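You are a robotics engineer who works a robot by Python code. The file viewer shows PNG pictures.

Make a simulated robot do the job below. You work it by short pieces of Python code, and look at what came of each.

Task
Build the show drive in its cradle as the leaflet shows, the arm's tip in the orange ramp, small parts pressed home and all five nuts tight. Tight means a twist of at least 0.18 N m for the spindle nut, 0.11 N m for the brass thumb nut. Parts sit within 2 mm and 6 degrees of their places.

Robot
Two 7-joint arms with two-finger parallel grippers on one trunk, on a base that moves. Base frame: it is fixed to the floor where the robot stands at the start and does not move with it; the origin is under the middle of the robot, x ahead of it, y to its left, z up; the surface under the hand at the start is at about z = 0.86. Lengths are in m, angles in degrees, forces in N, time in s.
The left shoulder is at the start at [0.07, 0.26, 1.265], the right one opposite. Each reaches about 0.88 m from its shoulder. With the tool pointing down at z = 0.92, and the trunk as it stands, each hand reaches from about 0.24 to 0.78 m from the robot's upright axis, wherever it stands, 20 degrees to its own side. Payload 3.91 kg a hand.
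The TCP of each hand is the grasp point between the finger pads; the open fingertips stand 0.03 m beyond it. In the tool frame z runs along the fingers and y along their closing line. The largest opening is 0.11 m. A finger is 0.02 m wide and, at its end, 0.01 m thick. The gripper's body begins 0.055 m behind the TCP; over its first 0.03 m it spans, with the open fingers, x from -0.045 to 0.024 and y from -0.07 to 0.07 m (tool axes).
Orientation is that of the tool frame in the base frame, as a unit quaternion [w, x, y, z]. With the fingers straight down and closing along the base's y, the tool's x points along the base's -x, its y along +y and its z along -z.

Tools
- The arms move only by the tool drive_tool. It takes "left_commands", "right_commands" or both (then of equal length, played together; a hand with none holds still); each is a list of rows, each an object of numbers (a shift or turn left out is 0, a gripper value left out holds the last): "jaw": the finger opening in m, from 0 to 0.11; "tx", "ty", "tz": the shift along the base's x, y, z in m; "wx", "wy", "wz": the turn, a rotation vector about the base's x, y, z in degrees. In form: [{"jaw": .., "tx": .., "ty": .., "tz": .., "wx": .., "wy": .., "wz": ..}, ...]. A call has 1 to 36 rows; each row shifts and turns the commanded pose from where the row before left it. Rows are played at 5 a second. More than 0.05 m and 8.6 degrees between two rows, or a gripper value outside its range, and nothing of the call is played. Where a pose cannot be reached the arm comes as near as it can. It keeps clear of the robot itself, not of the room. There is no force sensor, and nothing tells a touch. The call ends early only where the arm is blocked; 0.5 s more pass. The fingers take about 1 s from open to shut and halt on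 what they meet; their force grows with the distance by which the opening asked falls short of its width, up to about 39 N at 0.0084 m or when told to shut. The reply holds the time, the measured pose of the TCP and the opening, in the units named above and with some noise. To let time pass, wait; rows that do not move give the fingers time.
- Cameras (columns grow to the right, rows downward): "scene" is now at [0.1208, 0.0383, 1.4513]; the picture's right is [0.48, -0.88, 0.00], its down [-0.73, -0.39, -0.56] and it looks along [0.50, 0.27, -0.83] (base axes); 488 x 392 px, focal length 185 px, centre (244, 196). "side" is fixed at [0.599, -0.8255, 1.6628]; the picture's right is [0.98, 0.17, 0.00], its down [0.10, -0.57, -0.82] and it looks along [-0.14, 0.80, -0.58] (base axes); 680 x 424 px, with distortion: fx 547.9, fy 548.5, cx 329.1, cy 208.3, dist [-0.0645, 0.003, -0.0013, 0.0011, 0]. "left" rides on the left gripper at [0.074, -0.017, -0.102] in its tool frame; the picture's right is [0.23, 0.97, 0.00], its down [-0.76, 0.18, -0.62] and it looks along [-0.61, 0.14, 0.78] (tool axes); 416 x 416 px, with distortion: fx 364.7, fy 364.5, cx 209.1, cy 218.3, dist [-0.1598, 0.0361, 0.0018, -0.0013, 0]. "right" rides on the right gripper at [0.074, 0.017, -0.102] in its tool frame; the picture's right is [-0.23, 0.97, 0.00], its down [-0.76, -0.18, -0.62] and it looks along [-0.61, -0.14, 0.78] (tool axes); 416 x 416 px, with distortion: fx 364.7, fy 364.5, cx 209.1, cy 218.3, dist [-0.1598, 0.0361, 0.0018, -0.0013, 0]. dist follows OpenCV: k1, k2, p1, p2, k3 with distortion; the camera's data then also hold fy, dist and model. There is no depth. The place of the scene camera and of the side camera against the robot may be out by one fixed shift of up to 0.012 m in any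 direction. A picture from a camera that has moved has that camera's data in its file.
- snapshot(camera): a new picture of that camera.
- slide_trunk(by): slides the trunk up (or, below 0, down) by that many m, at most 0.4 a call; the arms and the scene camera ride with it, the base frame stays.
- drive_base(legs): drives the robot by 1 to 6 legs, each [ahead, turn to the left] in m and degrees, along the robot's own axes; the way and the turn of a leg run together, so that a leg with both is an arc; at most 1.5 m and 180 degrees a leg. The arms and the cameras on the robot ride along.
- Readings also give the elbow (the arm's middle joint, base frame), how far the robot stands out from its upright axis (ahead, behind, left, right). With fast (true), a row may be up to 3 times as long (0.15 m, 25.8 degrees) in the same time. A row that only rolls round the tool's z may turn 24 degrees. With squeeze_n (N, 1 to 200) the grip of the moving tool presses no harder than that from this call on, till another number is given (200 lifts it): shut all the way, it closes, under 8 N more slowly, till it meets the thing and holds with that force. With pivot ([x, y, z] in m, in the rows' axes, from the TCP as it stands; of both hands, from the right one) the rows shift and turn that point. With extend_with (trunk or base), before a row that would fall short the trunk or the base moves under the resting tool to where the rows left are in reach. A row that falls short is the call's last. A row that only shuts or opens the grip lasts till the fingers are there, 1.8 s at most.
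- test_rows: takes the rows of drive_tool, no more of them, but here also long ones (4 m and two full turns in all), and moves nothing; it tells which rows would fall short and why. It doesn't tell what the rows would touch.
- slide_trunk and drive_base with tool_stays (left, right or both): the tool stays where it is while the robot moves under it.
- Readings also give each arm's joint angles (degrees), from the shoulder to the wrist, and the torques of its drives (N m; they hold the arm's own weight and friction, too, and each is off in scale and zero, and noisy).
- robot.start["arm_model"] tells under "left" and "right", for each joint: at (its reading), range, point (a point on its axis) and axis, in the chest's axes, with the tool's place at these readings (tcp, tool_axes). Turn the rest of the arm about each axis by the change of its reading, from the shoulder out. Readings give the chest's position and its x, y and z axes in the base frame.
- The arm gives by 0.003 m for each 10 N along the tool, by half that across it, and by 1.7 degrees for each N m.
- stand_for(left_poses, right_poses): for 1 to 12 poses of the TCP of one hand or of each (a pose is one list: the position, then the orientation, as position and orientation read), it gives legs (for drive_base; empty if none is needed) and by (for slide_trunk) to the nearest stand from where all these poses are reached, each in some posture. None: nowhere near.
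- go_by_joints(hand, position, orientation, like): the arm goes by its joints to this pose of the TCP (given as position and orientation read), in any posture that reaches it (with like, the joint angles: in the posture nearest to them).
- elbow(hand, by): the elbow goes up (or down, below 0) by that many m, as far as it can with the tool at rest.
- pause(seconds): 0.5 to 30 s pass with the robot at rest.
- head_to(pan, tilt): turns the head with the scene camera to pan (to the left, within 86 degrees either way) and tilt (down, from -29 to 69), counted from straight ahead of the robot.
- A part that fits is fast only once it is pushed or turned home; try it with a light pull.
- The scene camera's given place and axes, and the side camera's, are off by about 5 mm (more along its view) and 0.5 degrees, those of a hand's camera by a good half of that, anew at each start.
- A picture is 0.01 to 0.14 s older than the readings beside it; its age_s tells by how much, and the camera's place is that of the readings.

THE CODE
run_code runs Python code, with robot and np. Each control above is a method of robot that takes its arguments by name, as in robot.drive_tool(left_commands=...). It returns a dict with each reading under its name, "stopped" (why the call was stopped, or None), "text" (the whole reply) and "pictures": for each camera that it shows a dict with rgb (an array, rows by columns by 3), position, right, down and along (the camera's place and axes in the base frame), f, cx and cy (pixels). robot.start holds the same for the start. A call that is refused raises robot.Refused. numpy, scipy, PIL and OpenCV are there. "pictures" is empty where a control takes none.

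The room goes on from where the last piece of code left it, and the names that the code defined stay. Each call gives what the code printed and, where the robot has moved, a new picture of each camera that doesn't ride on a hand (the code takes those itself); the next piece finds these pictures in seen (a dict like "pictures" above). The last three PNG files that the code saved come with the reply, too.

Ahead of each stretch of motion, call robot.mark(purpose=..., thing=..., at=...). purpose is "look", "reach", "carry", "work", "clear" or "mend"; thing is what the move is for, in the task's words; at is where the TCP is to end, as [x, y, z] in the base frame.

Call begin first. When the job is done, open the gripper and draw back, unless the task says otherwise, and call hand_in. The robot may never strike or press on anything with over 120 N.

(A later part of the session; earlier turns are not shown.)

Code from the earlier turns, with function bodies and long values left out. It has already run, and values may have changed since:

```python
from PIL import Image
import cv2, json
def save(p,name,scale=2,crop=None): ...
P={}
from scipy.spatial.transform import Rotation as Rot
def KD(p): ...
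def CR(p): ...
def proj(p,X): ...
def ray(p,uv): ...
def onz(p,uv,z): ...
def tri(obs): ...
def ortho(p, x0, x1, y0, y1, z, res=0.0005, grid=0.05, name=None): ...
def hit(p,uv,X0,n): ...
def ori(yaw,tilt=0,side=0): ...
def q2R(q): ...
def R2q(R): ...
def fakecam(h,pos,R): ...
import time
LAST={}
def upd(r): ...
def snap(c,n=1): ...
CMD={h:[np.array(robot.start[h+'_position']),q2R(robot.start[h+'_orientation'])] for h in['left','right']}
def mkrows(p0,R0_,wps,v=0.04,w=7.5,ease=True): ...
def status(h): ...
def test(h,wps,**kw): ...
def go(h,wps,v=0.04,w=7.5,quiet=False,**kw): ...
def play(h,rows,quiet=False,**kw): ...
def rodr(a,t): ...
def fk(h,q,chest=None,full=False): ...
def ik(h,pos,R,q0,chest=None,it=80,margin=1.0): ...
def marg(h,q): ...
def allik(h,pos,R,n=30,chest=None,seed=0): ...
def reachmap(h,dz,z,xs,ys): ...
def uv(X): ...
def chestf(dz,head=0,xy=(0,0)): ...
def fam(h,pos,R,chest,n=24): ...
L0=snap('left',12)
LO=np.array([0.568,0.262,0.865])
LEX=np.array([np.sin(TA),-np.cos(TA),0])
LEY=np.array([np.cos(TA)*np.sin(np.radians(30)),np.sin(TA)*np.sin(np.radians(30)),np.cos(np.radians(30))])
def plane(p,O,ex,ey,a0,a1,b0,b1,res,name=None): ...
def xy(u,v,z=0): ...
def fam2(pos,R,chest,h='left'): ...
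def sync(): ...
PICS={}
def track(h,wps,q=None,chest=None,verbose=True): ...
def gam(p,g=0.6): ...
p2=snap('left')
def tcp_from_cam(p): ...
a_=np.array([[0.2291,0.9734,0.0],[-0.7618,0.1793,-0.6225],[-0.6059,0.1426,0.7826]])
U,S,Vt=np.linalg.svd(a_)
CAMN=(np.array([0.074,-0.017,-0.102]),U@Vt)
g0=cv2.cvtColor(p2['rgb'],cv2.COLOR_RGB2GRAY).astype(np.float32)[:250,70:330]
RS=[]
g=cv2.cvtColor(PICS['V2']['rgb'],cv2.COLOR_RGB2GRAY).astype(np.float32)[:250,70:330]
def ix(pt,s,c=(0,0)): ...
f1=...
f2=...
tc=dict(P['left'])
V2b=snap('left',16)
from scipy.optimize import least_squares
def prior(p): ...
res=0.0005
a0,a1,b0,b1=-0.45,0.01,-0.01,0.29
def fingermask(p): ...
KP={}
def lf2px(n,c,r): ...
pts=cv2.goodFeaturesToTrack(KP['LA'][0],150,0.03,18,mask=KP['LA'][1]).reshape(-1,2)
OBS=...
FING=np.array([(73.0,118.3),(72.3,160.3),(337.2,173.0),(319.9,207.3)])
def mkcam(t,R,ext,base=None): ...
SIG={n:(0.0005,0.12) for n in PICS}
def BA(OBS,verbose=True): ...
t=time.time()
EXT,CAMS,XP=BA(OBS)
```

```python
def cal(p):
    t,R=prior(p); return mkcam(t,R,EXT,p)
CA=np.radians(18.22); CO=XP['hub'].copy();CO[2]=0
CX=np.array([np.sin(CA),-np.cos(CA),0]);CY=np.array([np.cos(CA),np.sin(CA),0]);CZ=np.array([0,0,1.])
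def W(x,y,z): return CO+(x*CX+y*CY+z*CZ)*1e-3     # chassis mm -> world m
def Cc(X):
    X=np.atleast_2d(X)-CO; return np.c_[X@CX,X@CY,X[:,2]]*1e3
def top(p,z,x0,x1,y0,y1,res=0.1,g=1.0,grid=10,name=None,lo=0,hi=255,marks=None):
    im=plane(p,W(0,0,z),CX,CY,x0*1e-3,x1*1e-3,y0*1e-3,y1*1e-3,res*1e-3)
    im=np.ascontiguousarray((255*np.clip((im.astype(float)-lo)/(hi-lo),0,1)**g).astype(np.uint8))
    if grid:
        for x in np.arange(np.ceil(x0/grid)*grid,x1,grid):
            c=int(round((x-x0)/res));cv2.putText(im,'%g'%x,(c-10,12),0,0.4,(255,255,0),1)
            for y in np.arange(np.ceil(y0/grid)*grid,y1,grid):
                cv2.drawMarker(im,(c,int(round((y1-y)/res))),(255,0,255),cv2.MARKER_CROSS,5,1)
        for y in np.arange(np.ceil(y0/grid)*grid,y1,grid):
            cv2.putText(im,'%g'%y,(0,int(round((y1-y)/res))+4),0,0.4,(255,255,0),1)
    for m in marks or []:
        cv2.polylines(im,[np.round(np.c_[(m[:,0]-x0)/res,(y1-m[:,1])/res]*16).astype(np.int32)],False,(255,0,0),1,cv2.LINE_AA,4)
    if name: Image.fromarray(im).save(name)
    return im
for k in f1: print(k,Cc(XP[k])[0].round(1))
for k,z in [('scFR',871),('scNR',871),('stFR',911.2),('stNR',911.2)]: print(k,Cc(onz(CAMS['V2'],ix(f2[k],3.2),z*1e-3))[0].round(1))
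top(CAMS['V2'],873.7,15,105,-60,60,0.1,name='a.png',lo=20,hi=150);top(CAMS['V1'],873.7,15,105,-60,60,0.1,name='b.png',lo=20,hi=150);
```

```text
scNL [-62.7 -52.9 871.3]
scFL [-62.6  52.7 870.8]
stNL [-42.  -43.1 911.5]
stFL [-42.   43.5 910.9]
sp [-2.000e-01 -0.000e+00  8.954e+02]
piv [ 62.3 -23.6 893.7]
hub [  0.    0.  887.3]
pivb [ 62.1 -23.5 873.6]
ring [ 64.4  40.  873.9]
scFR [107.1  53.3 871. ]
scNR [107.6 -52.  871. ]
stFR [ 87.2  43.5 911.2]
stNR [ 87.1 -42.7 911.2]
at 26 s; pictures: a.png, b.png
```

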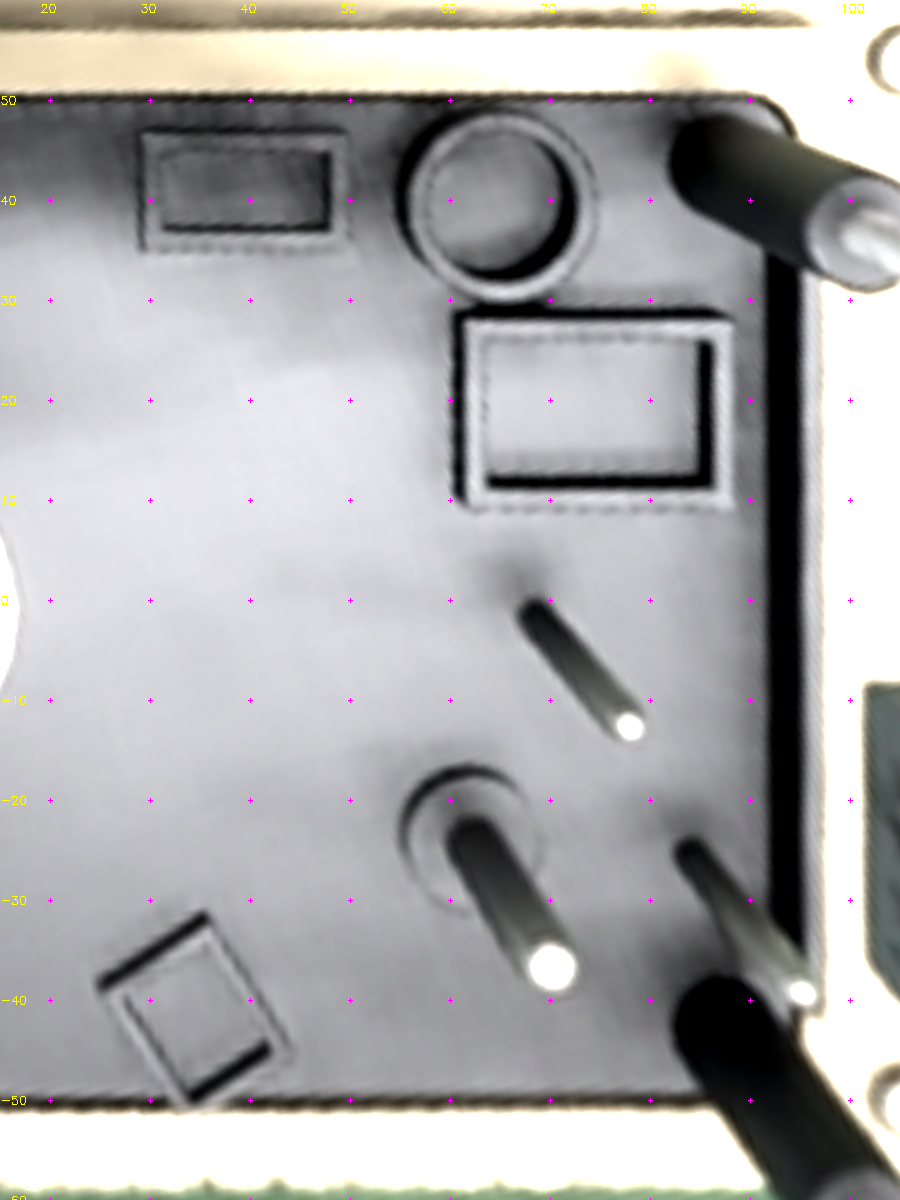

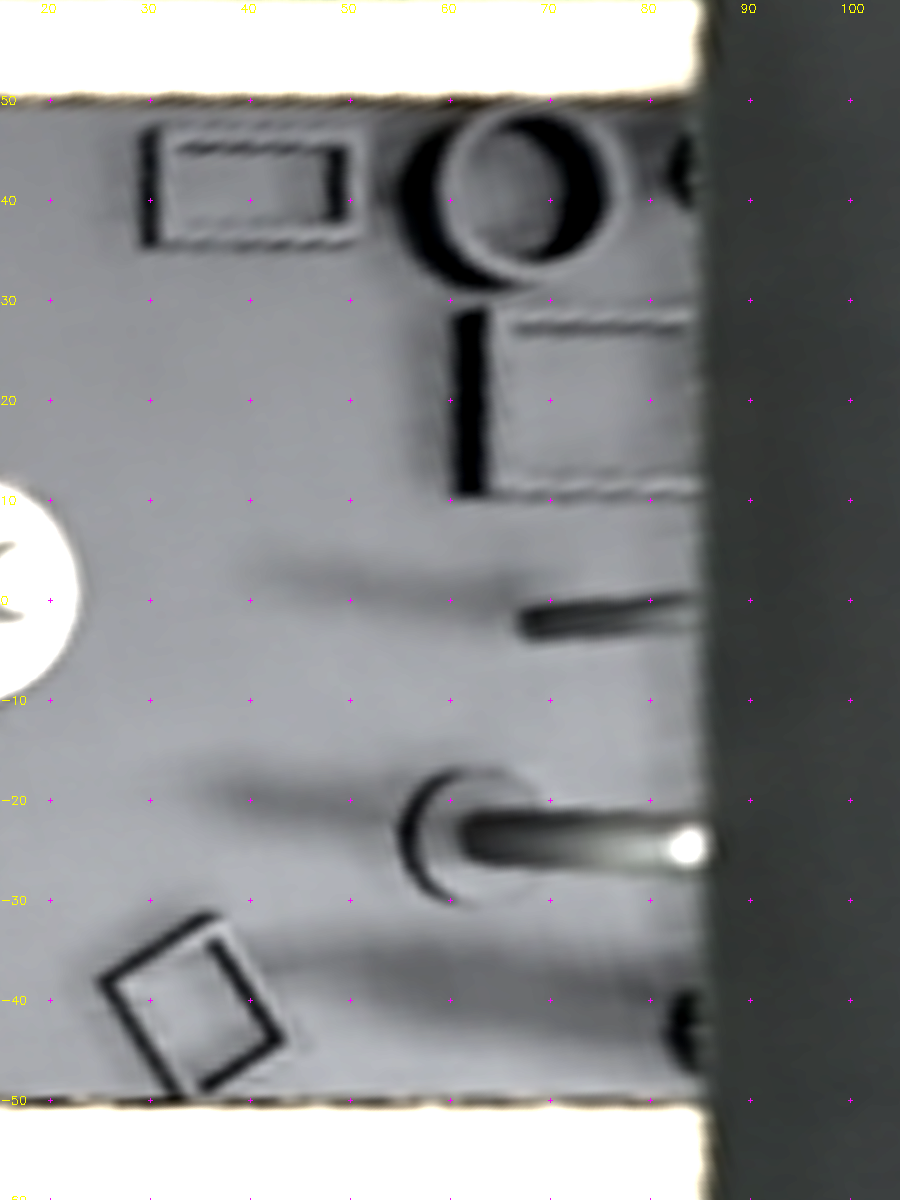

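```python
from scipy.ndimage import map_coordinates,gaussian_filter1d
def chan(p,c):
    I=p['rgb'].astype(np.float32)
    if c=='g': return I.mean(2)
    if c=='mat': return I[...,1]-0.5*(I[...,0]+I[...,2])      # greenness
    if c=='rb': return I[...,0]-I[...,2]
    if c=='rg': return I[...,0]-I[...,1]
    if c=='br': return I[...,2]-I[...,0]
    if c=='bg': return I[...,2]-I[...,1]
    if c=='r': return I[...,0]
    if c=='b': return I[...,2]
    if c=='all': return I
def circ(x,y,z,r,a0=0,a1=360,n=48):
    a=np.radians(np.linspace(a0,a1,n,endpoint=(a1-a0)%360!=0))
    P3=np.c_[x+r*np.cos(a),y+r*np.sin(a),np.full(n,z)];T=np.c_[-np.sin(a),np.cos(a),np.zeros(n)];N=np.c_[np.cos(a),np.sin(a),np.zeros(n)]
    return P3,T,N
def seg(A,B,N,n=12,trim=0.12):
    A=np.array(A,float);B=np.array(B,float);t=np.linspace(trim,1-trim,n)[:,None]
    return A+(B-A)*t,np.tile((B-A)/np.linalg.norm(B-A),(n,1)),np.tile(np.array(N,float),(n,1))
def WW(Q): Q=np.atleast_2d(Q); return CO+(Q[:,:1]*CX+Q[:,1:2]*CY+Q[:,2:3]*CZ)*1e-3
def pj(cam,Q): return proj(cam,WW(Q))
def findedges(cam,cur,pol,ch,s,minmag=4):
    Q,T,N=cur;u=pj(cam,Q);t=pj(cam,Q+0.1*T)-u;t/=np.linalg.norm(t,axis=1,keepdims=True)
    n=np.c_[-t[:,1],t[:,0]];n*=np.sign(np.sum(n*(pj(cam,Q+0.1*N)-u),1)+1e-12)[:,None]
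    d=np.arange(-s-1,s+1.01,0.1);I=chan(cam,ch)
    xy_=u[:,None,:]+d[None,:,None]*n[:,None,:]
    def prof(I): return np.mean([map_coordinates(I,[xy_[...,1]+k*t[:,1:2],xy_[...,0]+k*t[:,0:1]],order=3,mode='nearest') for k in(-0.7,0,0.7)],0)
    if I.ndim==3: G=np.sqrt(np.mean([gaussian_filter1d(prof(I[...,k]),4,axis=1,order=1)**2 for k in range(3)],0))*10
    else:
        G=gaussian_filter1d(prof(I),4,axis=1,order=1)*10; G=np.abs(G) if pol==0 else G*pol
    G=G[:,10:-10];d=d[10:-10];k=G.argmax(1);mag=G.max(1)
    ok=(k>0)&(k<len(d)-1)&(mag>minmag)&(u>2).all(1)&(u[:,0]<I.shape[1]-3)&(u[:,1]<I.shape[0]-3)
    if 'mask' in cam:
        ui=np.clip(np.round(u).astype(int),0,415);ok&=cam['mask'][ui[:,1],ui[:,0]]>0
    return u+d[k][:,None]*n,n,ok
def efit(model,x0,steps=(4,2.5,1.5),pri=None,verbose=True):
    x=np.array(x0,float)
    for s in steps:
        E=[findedges(c,cur,pol,ch,s) for c,cur,pol,ch in model(x)]
        def f(y):
            r=[np.sum((pj(c,cur[0])-e[0])*e[1],1)[e[2]]/0.25 for (c,cur,pol,ch),e in zip(model(y),E)]
            if pri is not None: r.append(np.atleast_1d(pri(y)))
            return np.concatenate(r)
        sol=least_squares(f,x,loss='cauchy',f_scale=1.5,x_scale=1.0,diff_step=None);x=sol.x
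    if verbose:
        sd=np.sqrt(np.abs(np.diag(np.linalg.pinv(sol.jac.T@sol.jac))))
        print('fit',x.round(2),'sd',sd.round(2),'n',[int(e[2].sum()) for e in E],'med px',[round(float(np.median(np.abs(np.sum((pj(c,cur[0])-e[0])*e[1],1)[e[2]]))),2) if e[2].any() else None for (c,cur,pol,ch),e in zip(model(x),E)])
    return x
def over(cam,curves,name=None,scale=None,crop=None,g=1.0,pad=18,col=(255,0,0)):
    U=[pj(cam,c[0] if isinstance(c,tuple) else c) for c in curves]
    if crop is None:
        A_=np.vstack(U);H,Wd=cam['rgb'].shape[:2];crop=(max(0,int(A_[:,0].min())-pad),max(0,int(A_[:,1].min())-pad),min(Wd,int(A_[:,0].max())+pad),min(H,int(A_[:,1].max())+pad))
    if scale is None: scale=min(14,1000/max(crop[2]-crop[0],crop[3]-crop[1]))
    im=cv2.resize(gam(cam,g)[crop[1]:crop[3],crop[0]:crop[2]],None,fx=scale,fy=scale,interpolation=cv2.INTER_CUBIC)
    for u in U:
        for q in ((u-np.array(crop[:2])+0.5)*scale-0.5): 
            if np.abs(q).max()<1e4: cv2.circle(im,(int(q[0]*16),int(q[1]*16)),22,col,-1,cv2.LINE_AA,4)
    if name: Image.fromarray(im).save(name); print(name,'crop',crop,'scale',round(scale,3))
    return im
c1,c2=CAMS['V1'],CAMS['V2']
def m(x): return [(c,circ(x[0],x[1],x[2],x[3]),-1,'g') for c in(c1,c2)]
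hub=efit(m,[0,0,887.3,10.8])
def m(x): return [(c1,circ(x[0],x[1],x[2],x[3],70,290),-1,'g'),(c2,circ(x[0],x[1],x[2],x[3],-30,200),-1,'g')]
fl=efit(m,[0,0,875.3,16.0])
def m(x): return [(c1,circ(x[0],x[1],fl[2],x[2],110,250),1,'g'),(c2,circ(x[0],x[1],fl[2],x[2],20,150),1,'g')]
hb=efit(m,[0,0,12.2],pri=lambda y:(y[:2]-fl[:2])/0.05)
cur=[circ(*hub),circ(*fl),circ(hb[0],hb[1],fl[2],hb[2]),circ(0,0,895.4,3)]
over(c1,cur,'a.png');over(c2,cur,'b.png');
```

```text
fit [ 2.6000e-01 -1.3000e-01  8.8804e+02  1.0530e+01] sd [0.04 0.03 0.07 0.02] n [48, 48] med px [0.19, 0.13]
fit [ 0.0000e+00 -4.0000e-02  8.7631e+02  1.6000e+01] sd [0.03 0.03 0.09 0.02] n [48, 48] med px [0.1, 0.1]
fit [-0.06  0.14 11.54] sd [0.04 0.04 0.03] n [48, 37] med px [0.09, 0.12]
a.png crop (138, 154, 223, 235) scale 11.765
b.png crop (134, 81, 227, 171) scale 10.753
at 26 s; pictures: a.png, b.png
```

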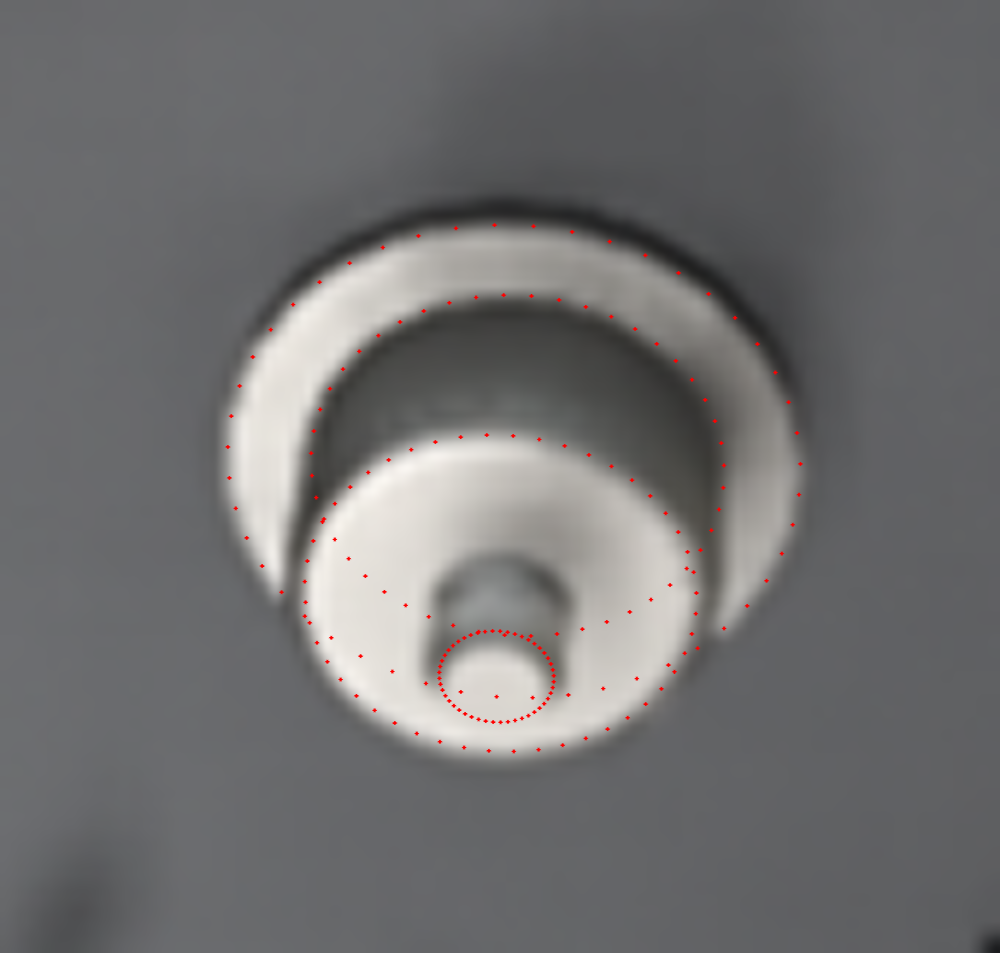

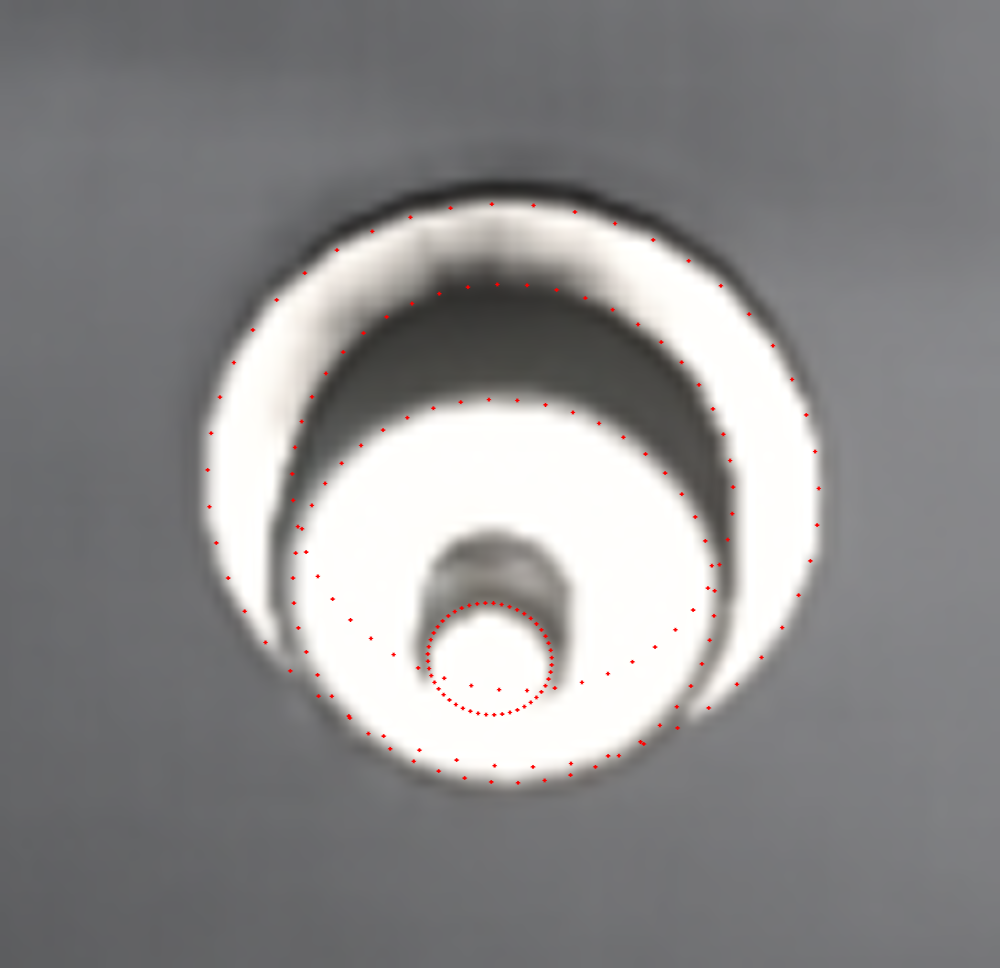

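```python
def look(name,n=8,settle=True):
    if settle: upd(robot.pause(seconds=0.5))
    PICS[name]=snap('left',n); c=cal(PICS[name]); CAMS[name]=c
    t,R=c['tcp']; print(name,'tcp(chassis mm)',Cc(t)[0].round(1),'vs cmd',((t-CMD['left'][0])*1e3).round(1),'rot',Rot.from_matrix(R@CMD['left'][1].T).as_rotvec(degrees=True).round(2),'gap',LAST['left_finger_gap'],'elbow v',uv(LAST['left_elbow'])[0][1])
    return c
YAW=18.22
H1=(xy(0.435,0.325,0.975),ori(YAW-180))
track('left',[H1])
robot.mark(purpose='reach',thing='platter 1',at=xy(0.452,0.315,0.91).tolist())
go('left',[H1]);c=look('H1')
save(gam(c,0.8),'l.png',3.2,(0,0,416,310))
```

```text
[0.435 0.325 0.975] True [  98.   77. -123.  102.  -65.   -3.  -61.] max elbow v 0.41
left t=27.8 pos [0.3058 0.4474 0.9737] err mm [ 0.3 -1.5 -1.3] rot err [-0.32 -0.17  0.2 ] gap 0.1102 q [96.4, 76.8, -122.0, 101.4, -64.3, -3.2, -61.3] tau [12.67, 0.0, 5.5, -0.29, 0.06, -0.15, -0.03]
H1 tcp(chassis mm) [-214.1   60.8  973.8] vs cmd [-0.7 -0.9 -1.2] rot [-0.25 -0.06  0.12] gap 0.1102 elbow v 0.41
at 28 s; pictures: scene, side, l.png
```

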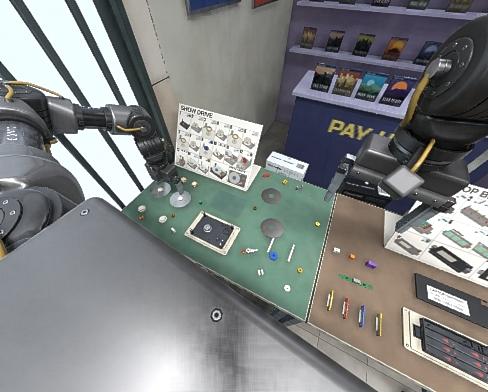

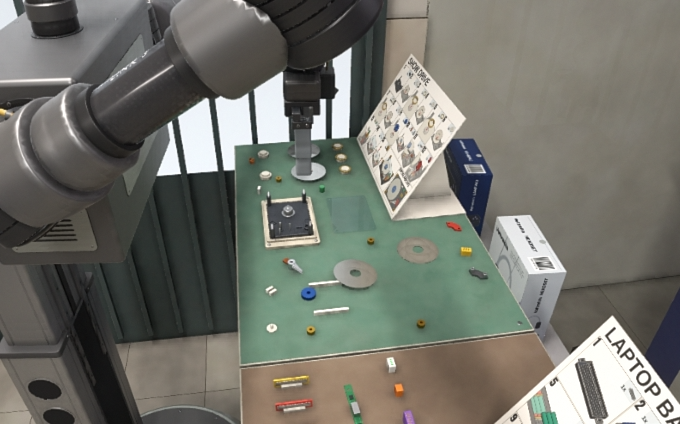

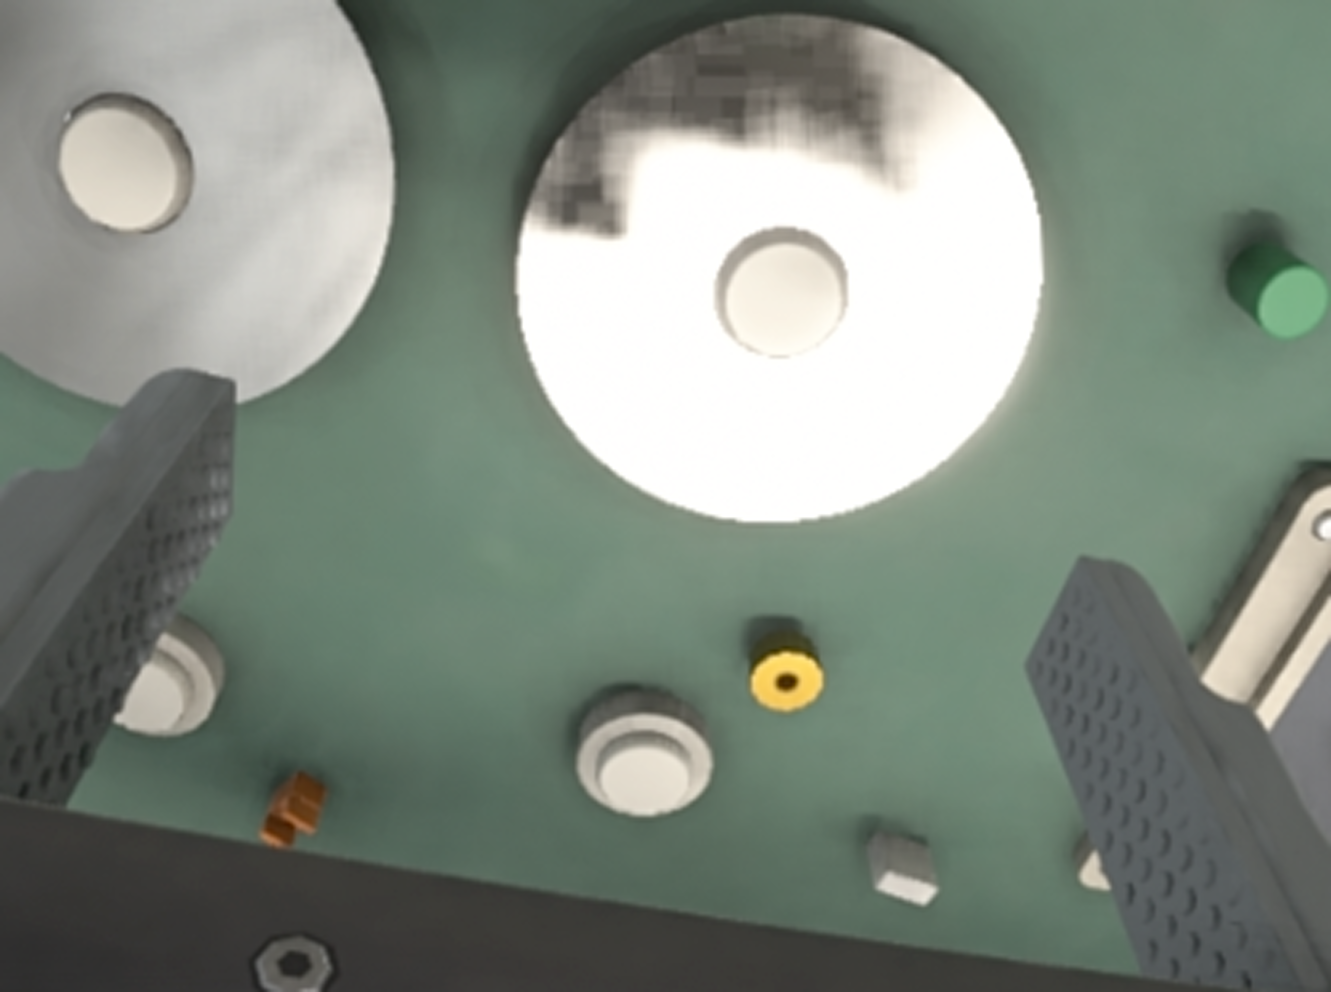

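```python
np.set_printoptions(suppress=True,linewidth=160)
c=CAMS['H1'];c['mask']=fingermask(c)
def at(cam,pt,z,s=3.2,crop=(0,0)): return Cc(onz(cam,ix(pt,s,crop),z*1e-3))[0]
def tri2(*obs): 
    X,e=tri([(c,ix(pt,s)) for c,pt,s in obs]); return Cc(X)[0].round(1),e
print('green top',tri2((c,(1291,300),3.2),(c1,(1228,274),3.2)))
print('screw FL',tri2((c,(1327,526),3.2),(c1,(925,391),3.2)))
g=at(c,(782,283),880);print(g)
for z in [877,880,883]:
    p1=efit(lambda x:[(c,circ(x[0],x[1],z,x[2],n=90),1,'mat')],[g[0],g[1],47.5],steps=(8,4,2))
g2=at(c,(128,160),880)
gt=efit(lambda x:[(cc,circ(x[0],x[1],x[2],x[3]),-1,'g') for cc in(c,c1)],list(tri2((c,(1291,300),3.2),(c1,(1228,274),3.2))[0])+[6.5],steps=(3,2))
over(c,[circ(p1[0],p1[1],883,p1[2],n=90)],'a.png');
cur=[circ(*gt),circ(gt[0],gt[1],867,gt[3])]
im=np.hstack([cv2.resize(over(cc,cur,scale=10,pad=10),(600,600)) for cc in(c,c1)]);Image.fromarray(im).save('b.png')
```

```text
green top (array([-101.3,   96.9,  872.8]), [array([ 2.9, -0.2]), array([-0.6, -2.8])])
screw FL (array([-62.8,  53. , 866.7]), [array([2.7, 0. ]), array([-0.7, -2.8])])
[-196.60631648   76.44377461  880.        ]
fit [-195.67   73.75   45.4 ] sd [0.05 0.07 0.05] n [49] med px [0.12]
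fit [-196.21   74.68   44.71] sd [0.05 0.07 0.05] n [49] med px [0.11]
fit [-196.75   75.62   44.02] sd [0.05 0.07 0.05] n [49] med px [0.1]
fit [-101.53   95.66  871.29    6.72] sd [0.09 0.05 0.14 0.04] n [41, 15] med px [0.12, 1.0]
a.png crop (143, 0, 343, 180) scale 5.0
at 28 s; pictures: a.png, b.png
```

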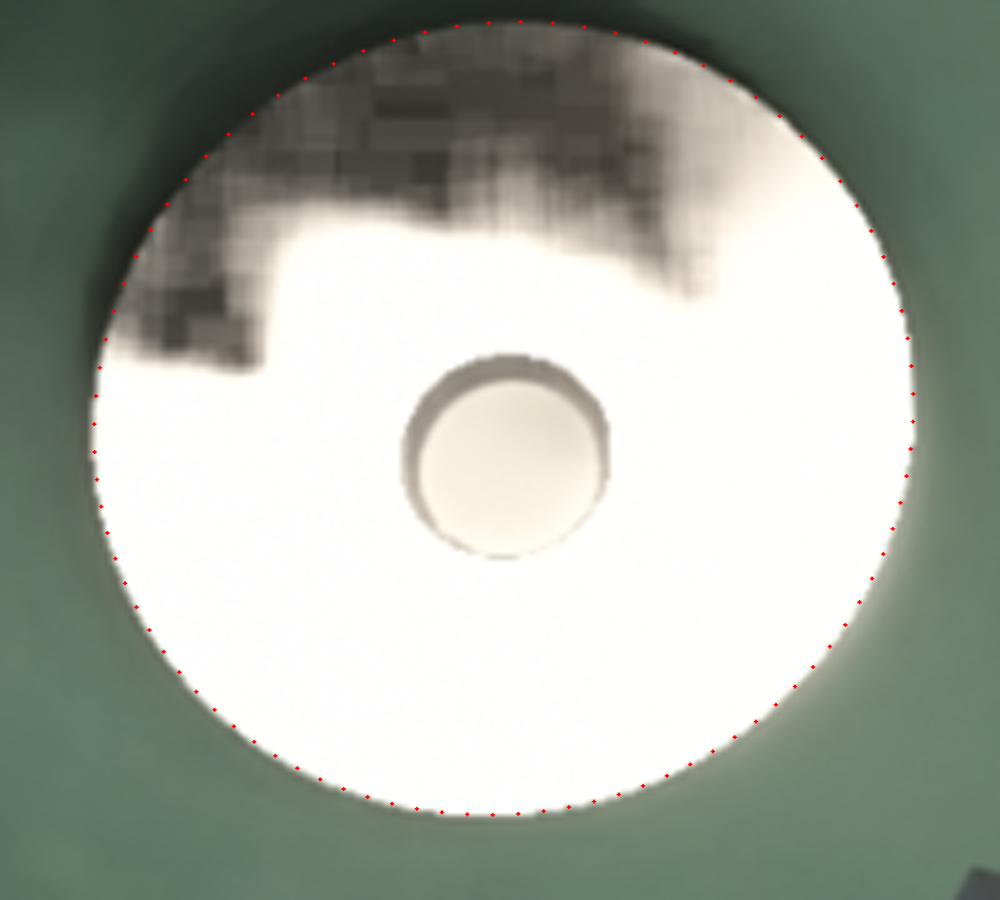

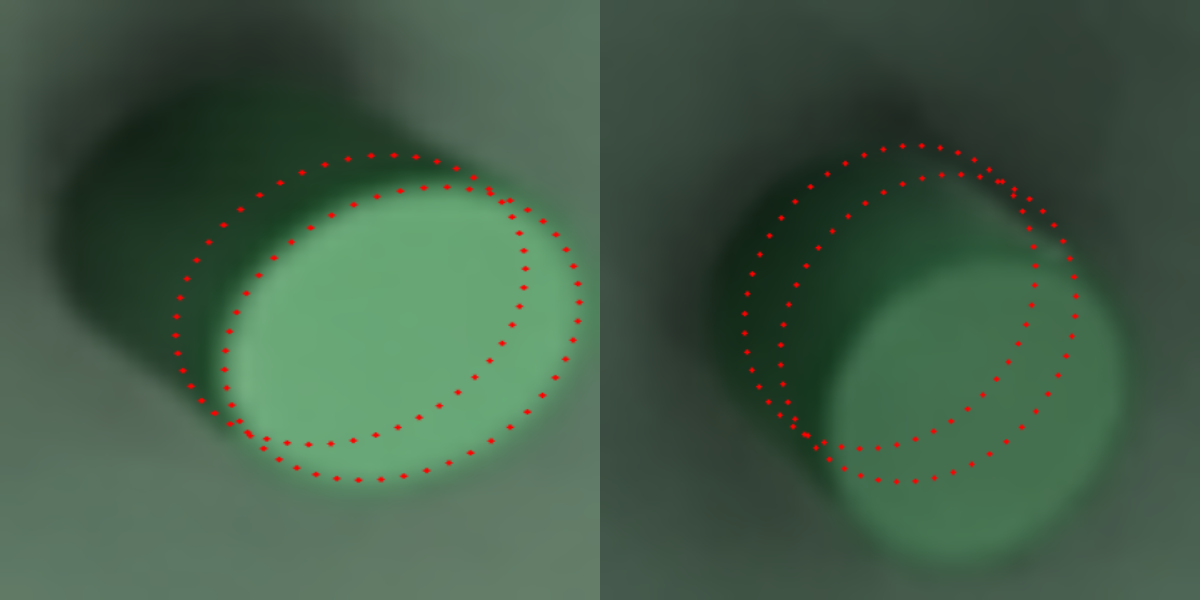

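```python
def addo(v,k,pt,s=3.2,sg=0.4,crop=(0,0)): OBS.append((v,k,np.array(ix(pt,s,crop)),sg))
addo('H1','green',(1291,300));addo('V1','green',(1228,274));addo('H1','scFL',(1327,526),sg=0.6)
EXT,CAMS_,XP=BA(OBS);CAMS.update(CAMS_)
for k in list(f1)+['green']: print(k,Cc(XP[k])[0].round(1))
for n in ['V1','V2','V2b','H1','LA','LB','L1']:
    p=PICS[n];t,R=tcp_from_cam(p);print(n,'cam-meas',((t-p['meas'][0])*1e3).round(1),Rot.from_matrix(R@p['meas'][1].T).as_rotvec(degrees=True).round(2),'meas-cmd',((p['meas'][0]-p['cmd'][0])*1e3).round(1))
```

```text
ext [ 0.02  0.31  1.16 -0.21  0.13  0.14 -0.03 -0.07] sd [0.49 0.44 0.51 0.13 0.21 0.1  0.09 0.39] rms 1.14 fing [ 0.1   0.1  -0.04 -0.16 -0.03 -0.07 -0.14  0.2 ]
H1 [ 0.19 -0.32  0.25 -0.07 -0.03  0.01]
L0 [ 0.03 -0.01  0.09  0.06 -0.01 -0.01]
L1 [ 0.15 -0.05 -0.19 -0.   -0.   -0.04]
LA [-0.93  0.54  0.19 -0.14  0.06 -0.06]
LB [ 0.1  -0.27  0.2  -0.14 -0.12  0.1 ]
V1 [-1.31  2.3  -0.4   0.02  0.08 -0.06]
V2 [ 0.18 -0.14 -0.3   0.02 -0.    0.07]
scNL [-63.6 -54.8 867.5]
scFL [-63.7  52.6 866.9]
stNL [-42.6 -44.7 908.5]
stFL [-42.7  43.2 907.9]
sp [ -0.1  -1.  892.1]
piv [ 63.4 -25.  890.3]
hub [  0.1  -1.  883.8]
pivb [ 63.3 -24.9 869.7]
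ring [ 65.6  39.7 869.9]
green [-102.3   96.4  873. ]
V1 cam-meas [-0.8  0.1  1. ] [-0.11  0.1  -0.09] meas-cmd [-1.6 -3.3 -2. ]
V2 cam-meas [-2.1  0.8 -0.2] [ 0.03 -0.09 -0.18] meas-cmd [-0.5 -1.5 -0.5]
V2b cam-meas [-0.7 -0.1 -1.1] [-0.01 -0.03 -0.05] meas-cmd [-0.6 -1.  -0.5]
H1 cam-meas [-2.1  0.8  0.3] [-0.06 -0.04 -0.15] meas-cmd [ 0.3 -1.3 -1.4]
LA cam-meas [ 0.8 -1.1  0.4] [ 0.09 -0.04 -0.13] meas-cmd [-4.2 -0.1 -2. ]
LB cam-meas [ 1.9 -1.6  1.9] [ 0.15 -0.16 -0.13] meas-cmd [-2.2  1.4 -3. ]
L1 cam-meas [-2.2 -0.5 -0.6] [ 0.14 -0.04 -0.12] meas-cmd [0. 0. 0.]
at 28 s; pictures: none, as the robot has not moved
```

```python
SIG.update(V1=(0.003,0.3),LA=(0.003,0.3),LB=(0.003,0.3),V2=(0.001,0.2))
H2=(W(-194.5,71.5,935),ori(YAW-90))
track('left',[H2])
robot.mark(purpose='reach',thing='platter 1',at=W(-194.5,71.5,895).tolist())
go('left',[H2],w=8.4);c=look('H2')
save(gam(c,0.8),'l.png',3.2,(0,0,416,310))
```

```text
[0.444 0.305 0.935] True [  86.   72. -117.   99.  -59.   -6.   30.] max elbow v 0.409
left t=31.0 pos [0.3204 0.4313 0.9339] err mm [-0.7 -1.4 -1.1] rot err [-0.07 -0.09  0.08] gap 0.1102 q [85.2, 72.6, -116.1, 98.8, -59.7, -5.8, 30.2] tau [12.68, 2.72, 5.1, -0.34, 0.17, 0.02, -0.11]
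H2 tcp(chassis mm) [-193.4   70.7  933.5] vs cmd [-0.4 -1.3 -1.5] rot [-0.15 -0.05  0.15] gap 0.1102 elbow v 0.398
at 32 s; pictures: scene, side, l.png
```

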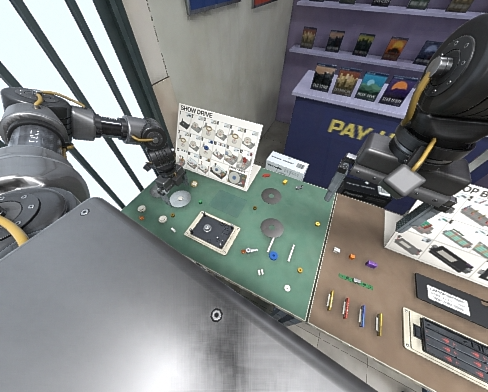

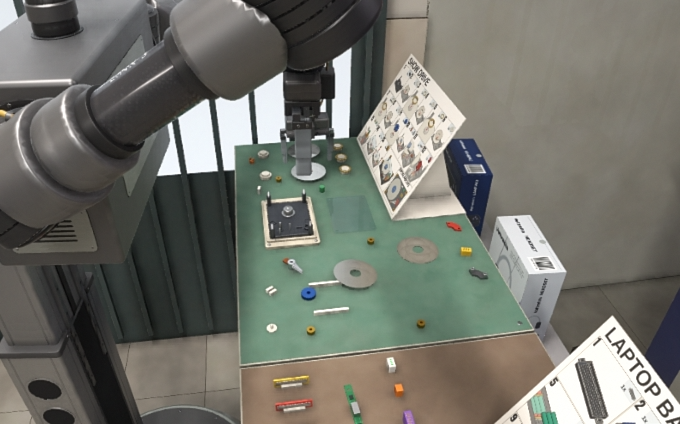

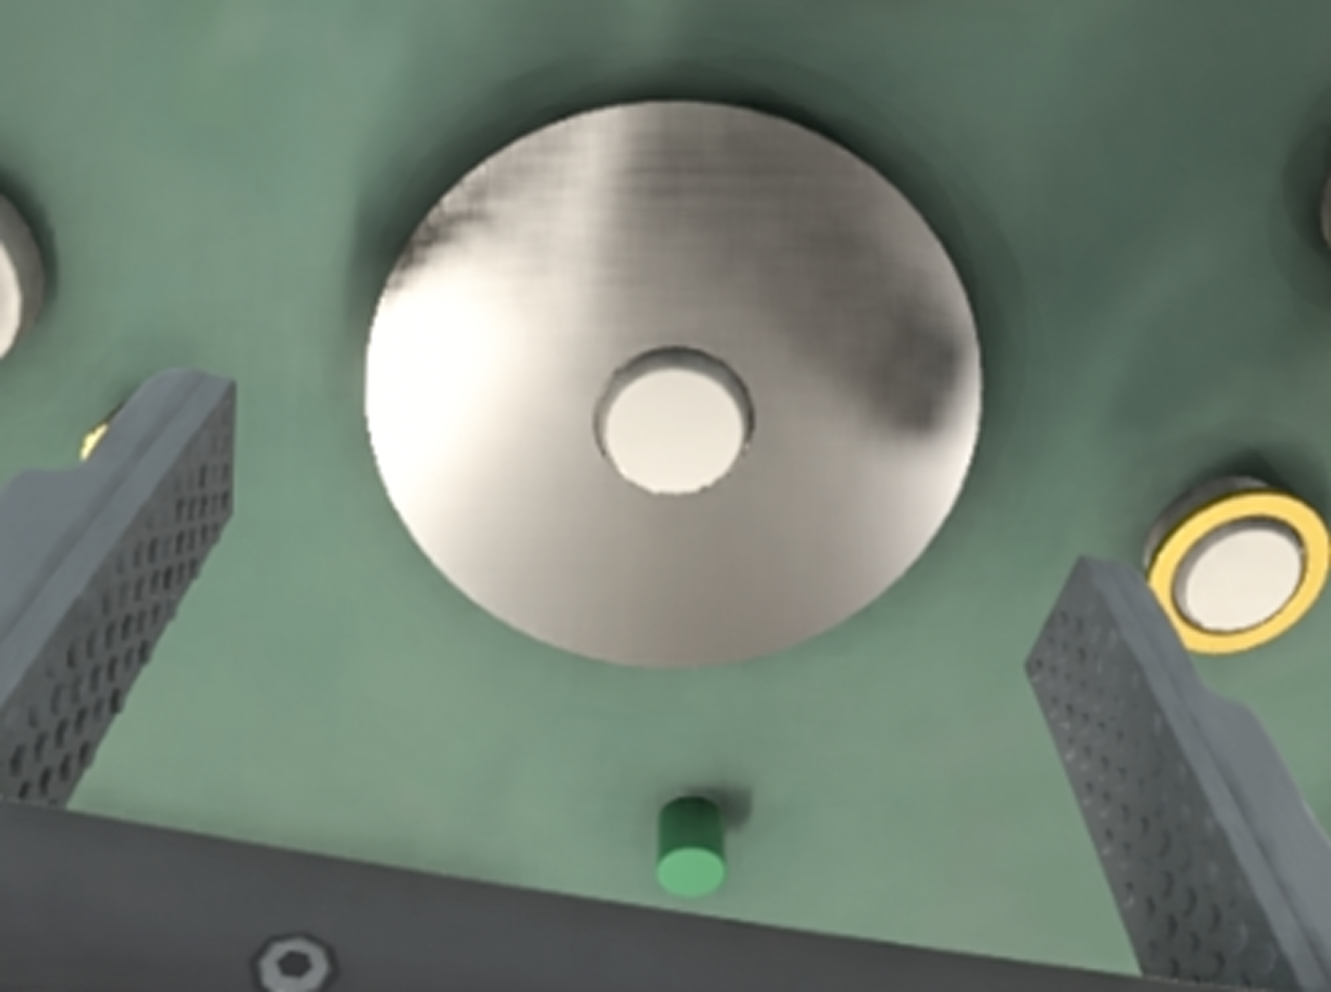

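```python
from scipy.sparse import lil_matrix
keep={'lf%d'%i for i in range(0,150,3)}
OBS=[o for o in OBS if not o[1].startswith('lf') or o[1] in keep]
# move the V2 picks to the settled picture V2b
gA=cv2.cvtColor(PICS['V2']['rgb'],cv2.COLOR_RGB2GRAY);gB=cv2.cvtColor(PICS['V2b']['rgb'],cv2.COLOR_RGB2GRAY)
for k in f2:
    u=np.array([ix(f2[k],3.2)],np.float32); u2,st,_=cv2.calcOpticalFlowPyrLK(gA,gB,u,None,winSize=(11,11),maxLevel=1)
    OBS=[o for o in OBS if not(o[0]=='V2' and o[1]==k)]
    if k in f1: OBS.append(('V2b',k,u2[0].astype(float),0.4))
    f2[k+'']=f2[k]
OBS=[o for o in OBS if o[1] not in('hub','ring')]
CAMS['V2b']=cal(PICS['V2b'])
CIR=[];CINIT={}
def addc(v,k,par,arc=(0,360),pol=0,ch='all',n=40,steps=(4,2,1.2)):
    c=CAMS[v];c['mask']=fingermask(c)
    x=efit(lambda x:[(c,circ(x[0],x[1],par[2],x[2],*arc,n=n),pol,ch)],[par[0],par[1],par[3]],steps=steps,verbose=False)
    e=findedges(c,circ(x[0],x[1],par[2],x[2],*arc,n=n),pol,ch,1.2)
    CIR[:]=[q for q in CIR if not(q[0]==v and q[1]==k)]
    CIR.append((v,k,e[0][e[2]]));CINIT.setdefault(k,np.r_[WW([par[:3]])[0]*1e3,par[3]]);print(v,k,x.round(2),e[2].sum())
addc('H1','plat1',(-194,70.9,868,47.5),pol=1,ch='mat',n=60);addc('H2','plat1',(-194,70.9,868,47.5),pol=1,ch='mat',n=60)
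for v in['H1','H2','V1']: addc(v,'greent',(-102.3,96.4,873,6.7),pol=-1,ch='g',n=24)
OBS=[o for o in OBS if o[1]!='green']
for v in['V1','V2b']: addc(v,'hubtop',(0,-1,884.3,10.7),pol=-1,ch='g',n=30)
addc('V1','flange',(0,-1,872.4,16.3),(70,290),-1,'g',30);addc('V2b','flange',(0,-1,872.4,16.3),(-30,200),-1,'g',30)
addo('H1','peg1',(784,298),sg=0.5);addo('H2','peg1',(675,430),sg=0.5)
def BA(OBS,verbose=True):
    vs=sorted({o[0] for o in OBS}|{q[0] for q in CIR});cnt={}
    for o in OBS: cnt[o[1]]=cnt.get(o[1],0)+1
    OBS=[o for o in OBS if cnt[o[1]]>1]
    ids=sorted({o[1] for o in OBS});cs=sorted({q[1] for q in CIR});pr={v:prior(PICS[v]) for v in vs}
    X0=np.array([tri([(PICS[o[0]],o[2]) for o in OBS if o[1]==i])[0] for i in ids]);C0_=np.array([CINIT[k] for k in cs])
    per={v:([ids.index(o[1]) for o in OBS if o[0]==v],np.array([o[2] for o in OBS if o[0]==v]),np.array([o[3] for o in OBS if o[0]==v])) for v in vs}
    idc=dict(P['left']);idc['position']=np.zeros(3);idc['right'],idc['down'],idc['along']=np.eye(3)
    rays=[ray(idc,q[2]) for q in CIR];n0=8+6*len(vs);n1=n0+3*len(ids)
    def un(x):
        ext=np.r_[x[:3]*1e-3,np.radians(x[3:6])];cams={}
        for i,v in enumerate(vs):
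            d=x[8+6*i:14+6*i];cams[v]=mkcam(pr[v][0]+d[:3]*1e-3,Rot.from_rotvec(d[3:],degrees=True).as_matrix()@pr[v][1],ext,PICS[v])
        return ext,cams,X0+x[n0:n1].reshape(-1,3)*1e-3,C0_+x[n1:].reshape(-1,4)
    def f(x):
        ext,cams,X,Cs=un(x);r=[x[:3]/2.0,x[3:6]/0.3,[x[6]/0.5,x[7]/0.4]]
        for i,v in enumerate(vs):
            d=x[8+6*i:14+6*i];s=SIG.get(v,(0.0005,0.12));r+=[d[:3]*1e-3/s[0],d[3:]/s[1]]
            ii,u,sg=per[v]
            if len(ii): r.append(((proj(cams[v],X[ii])-u)/sg[:,None]).ravel())
        for q,d in zip(CIR,rays):
            c=cams[q[0]];cc=Cs[cs.index(q[1])];D=d@np.array([c['right'],c['down'],c['along']]);t=(cc[2]-c['position'][2]*1e3)/D[:,2]
            Q=c['position']*1e3+D*t[:,None];r.append((np.hypot(Q[:,0]-cc[0],Q[:,1]-cc[1])-cc[3])*365/t/0.5)
        w=0.0095+x[6]*1e-3;z=0.03+x[7]*1e-3
        r.append(((proj(mkcam(np.zeros(3),np.eye(3),ext),[[w,-0.055,z],[-w,-0.055,z],[w,0.055,z],[-w,0.055,z]])-FING)/0.35).ravel())
        return np.concatenate(r)
    s=least_squares(f,np.zeros(n1+4*len(cs)),loss='soft_l1',f_scale=2.0,max_nfev=25)
    ext,cams,X,Cs=un(s.x);sd=np.sqrt(np.diag(np.linalg.pinv(s.jac.T@s.jac)))
    if verbose:
        print('ext',s.x[:8].round(2),'sd',sd[:8].round(2),'rms',np.sqrt(np.mean(s.fun**2)).round(2),'fing',(s.fun[-8:]*0.35).round(2))
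        for i,v in enumerate(vs): print(v,s.x[8+6*i:14+6*i].round(2))
        for i,k in enumerate(cs): print(k,Cc(Cs[i,:3]*1e-3)[0].round(2),Cs[i,3].round(2),'sd',sd[n1+4*i:n1+4*i+4].round(2))
        for i,k in enumerate(ids):
            if not k.startswith('lf'): print(k,Cc(X[i])[0].round(1))
    XP=dict(zip(ids,X));XP.update({k:Cs[i]*1e-3 for i,k in enumerate(cs)})
    return ext,cams,XP
t=time.time();EXT,CAMS_,XP=BA(OBS);CAMS.update(CAMS_);print(time.time()-t)
```

```text
H1 plat1 [-193.37   70.97   47.47] 35
H2 plat1 [-192.17   72.67   47.35] 30
H1 greent [-101.82   96.13    6.68] 21
H2 greent [-101.14   97.82    6.45] 11
V1 greent [-101.74   96.93    6.56] 24
V1 hubtop [ 0.62 -1.21 10.73] 30
V2b hubtop [ 1.23 -0.81 10.69] 30
V1 flange [ 0.16 -1.11 16.18] 30
V2b flange [ 1.08 -0.8  16.36] 30
ext [-0.38  0.34  0.94 -0.21  0.32  0.16 -0.05 -0.04] sd [0.41 0.47 0.48 0.14 0.17 0.1  0.09 0.39] rms 0.36 fing [ 0.15  0.16 -0.02 -0.1  -0.05 -0.12 -0.1   0.2 ]
H1 [ 0.46 -0.43 -0.06 -0.02 -0.02  0.05]
H2 [-0.56  0.13 -0.09  0.04 -0.02 -0.07]
L0 [-0.06  0.05  0.01  0.04  0.02 -0.01]
L1 [ 0.08 -0.05 -0.04 -0.   -0.02 -0.02]
LA [-1.01  0.25  0.37 -0.11  0.04 -0.01]
LB [ 0.19 -0.31  0.55 -0.19 -0.09  0.17]
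V1 [-1.53  2.49  0.16  0.02  0.02  0.09]
V2b [ 0.11  0.2   0.15  0.04 -0.01 -0.01]
flange [  0.89  -0.89 871.19] 16.4 sd [0.53 0.62 1.11 0.1 ]
greent [-102.38   96.82  873.67] 6.6 sd [0.45 0.56 0.86 0.05]
hubtop [  1.08  -0.96 883.35] 10.78 sd [0.53 0.62 1.04 0.07]
plat1 [-193.62   72.05  869.43] 47.05 sd [0.42 0.49 0.95 0.23]
peg1 [-193.5   72.2  872.2]
piv [ 64.7 -24.9 889. ]
pivb [ 64.7 -24.9 868.2]
scFL [-63.5  53.  865.8]
scNL [-63.1 -55.3 865.5]
sp [  0.6  -0.9 891. ]
stFL [-42.4  43.4 907.3]
stNL [-42.  -45.1 907.4]
8.595270156860352
at 32 s; pictures: none, as the robot has not moved
```

```python
OFF=np.zeros(3)
def setoff(c):
    global OFF; OFF=c['tcp'][0]-CMD['left'][0]; return (OFF*1e3).round(1)
def T(x,y,z): return W(x,y,z)-OFF
print(setoff(CAMS['H2']))
go('left',[(T(-193.4,71.7,895.5),None,None,0.02)]);c=look('G1');c['mask']=fingermask(c)
for r_ in [47.0,47.5]:
    x=efit(lambda x:[(c,circ(x[0],x[1],x[2],r_,n=90),1,'mat')],[-193.4,71.7,868.5],steps=(6,3,1.5))
over(c,[circ(*x,47.5,n=90)],'a.png',crop=(0,0,416,300),scale=3)
```

```text
[-1.  -1.1 -1.6]
left t=32.4 pos [0.3219 0.4315 0.8941] err mm [-0.7 -1.3 -3. ] rot err [-0.09  0.07  0.17] gap 0.1102 q [83.2, 69.2, -121.7, 95.1, -52.2, -5.4, 29.9] tau [13.19, 3.8, 4.86, -0.01, 0.14, -0.16, -0.09]
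G1 tcp(chassis mm) [-192.1   71.9  894.2] vs cmd [-0.4 -2.3 -2.9] rot [-0.11 -0.06  0.11] gap 0.1102 elbow v 0.389
fit [-193.48   72.02  869.05] sd [0.25 0.04 0.23] n [41] med px [0.19]
fit [-192.69   72.21  867.69] sd [0.25 0.05 0.23] n [41] med px [0.19]
a.png crop (0, 0, 416, 300) scale 3
at 33 s; pictures: scene, side, a.png
```

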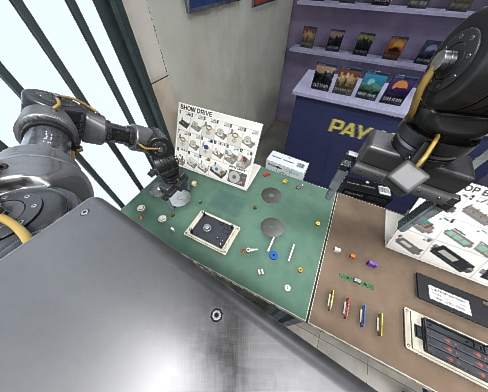

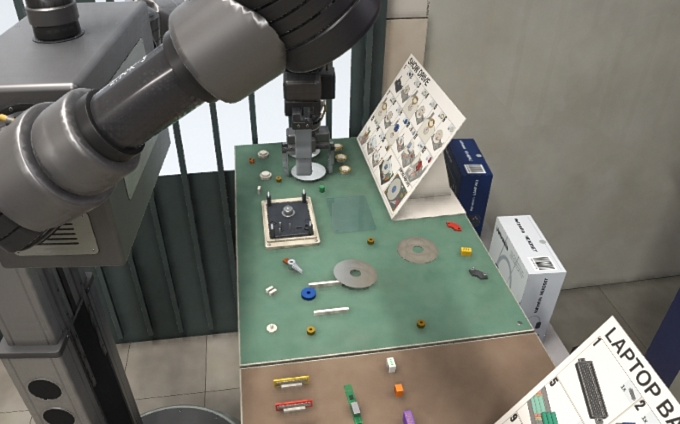

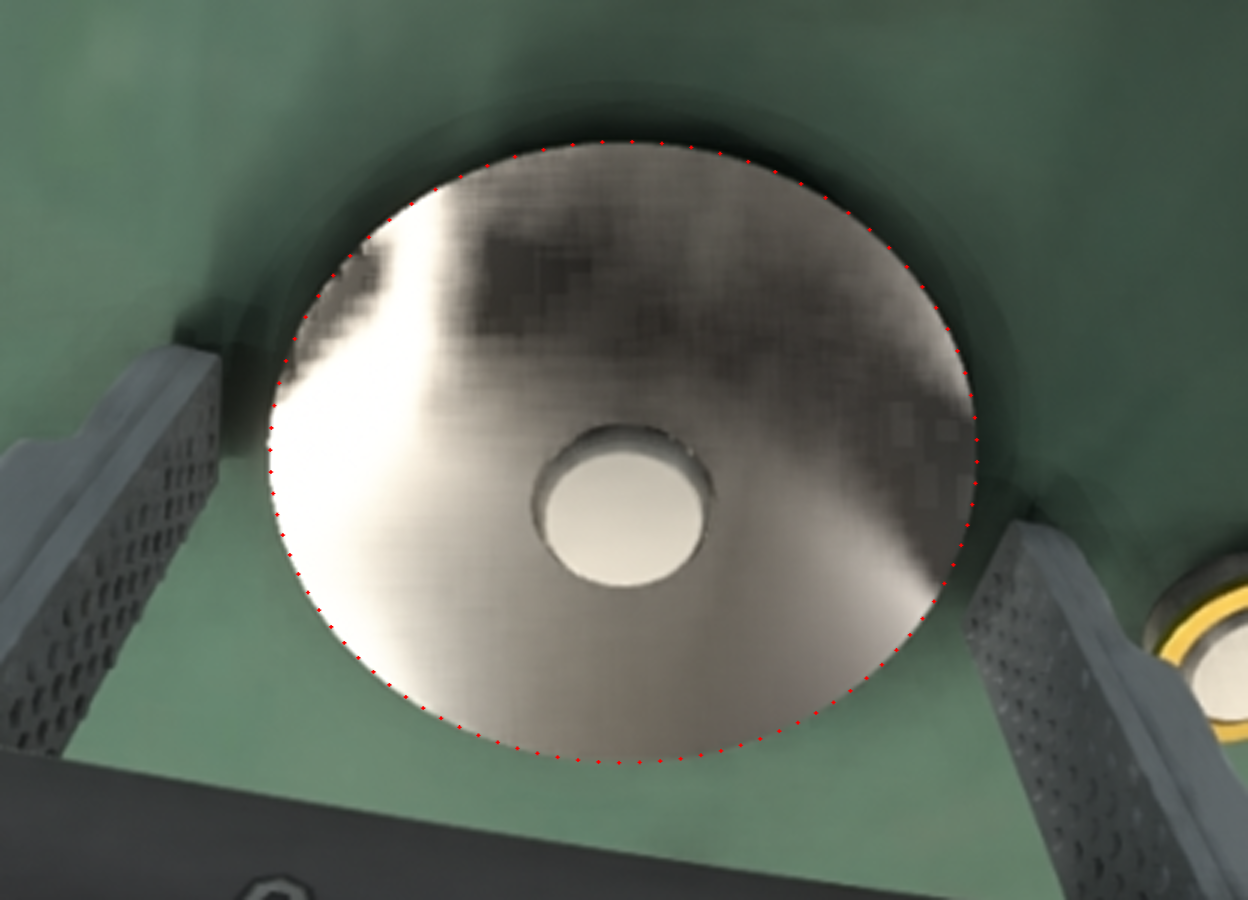

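```python
def grip(jaw,f=None):
    kw={} if f is None else dict(squeeze_n=f)
    return play('left',[dict(jaw=float(jaw))],**kw)
print(LAST['chest position'])
grip(0.08,15);c=look('G1c');c['mask']=fingermask(c)
def intool(c,x): 
    t,R=c['tcp'];return (R.T@(WW([x[:3]])[0]-t)*1e3).round(2)
x=efit(lambda x:[(c,circ(x[0],x[1],x[2],47.5,n=90),1,'mat')],[-192.7,72.2,867.7],steps=(4,2,1.5));print(intool(c,x))
over(c,[circ(*x,47.5,n=90)],'a.png',crop=(0,0,416,300),scale=3)
```

```text
[0.0582, -0.18, 1.3408]
left t=34.3 pos [0.3215 0.4318 0.8944] err mm [-1.1 -1.  -2.7] rot err [-0.25  0.04  0.17] gap 0.094 q [83.2, 69.4, -121.6, 95.1, -52.3, -5.4, 29.9] tau [13.84, 3.85, 4.6, -0.57, 0.1, -0.1, -0.05]
G1c tcp(chassis mm) [-192.5   71.5  894.5] vs cmd [-0.9 -2.  -2.6] rot [-0.17 -0.02  0.12] gap 0.094 elbow v 0.389
fit [-193.1    71.76  867.86] sd [0.25 0.04 0.23] n [38] med px [0.1]
[ 0.67  0.27 26.67]
a.png crop (0, 0, 416, 300) scale 3
at 35 s; pictures: scene, side, a.png
```

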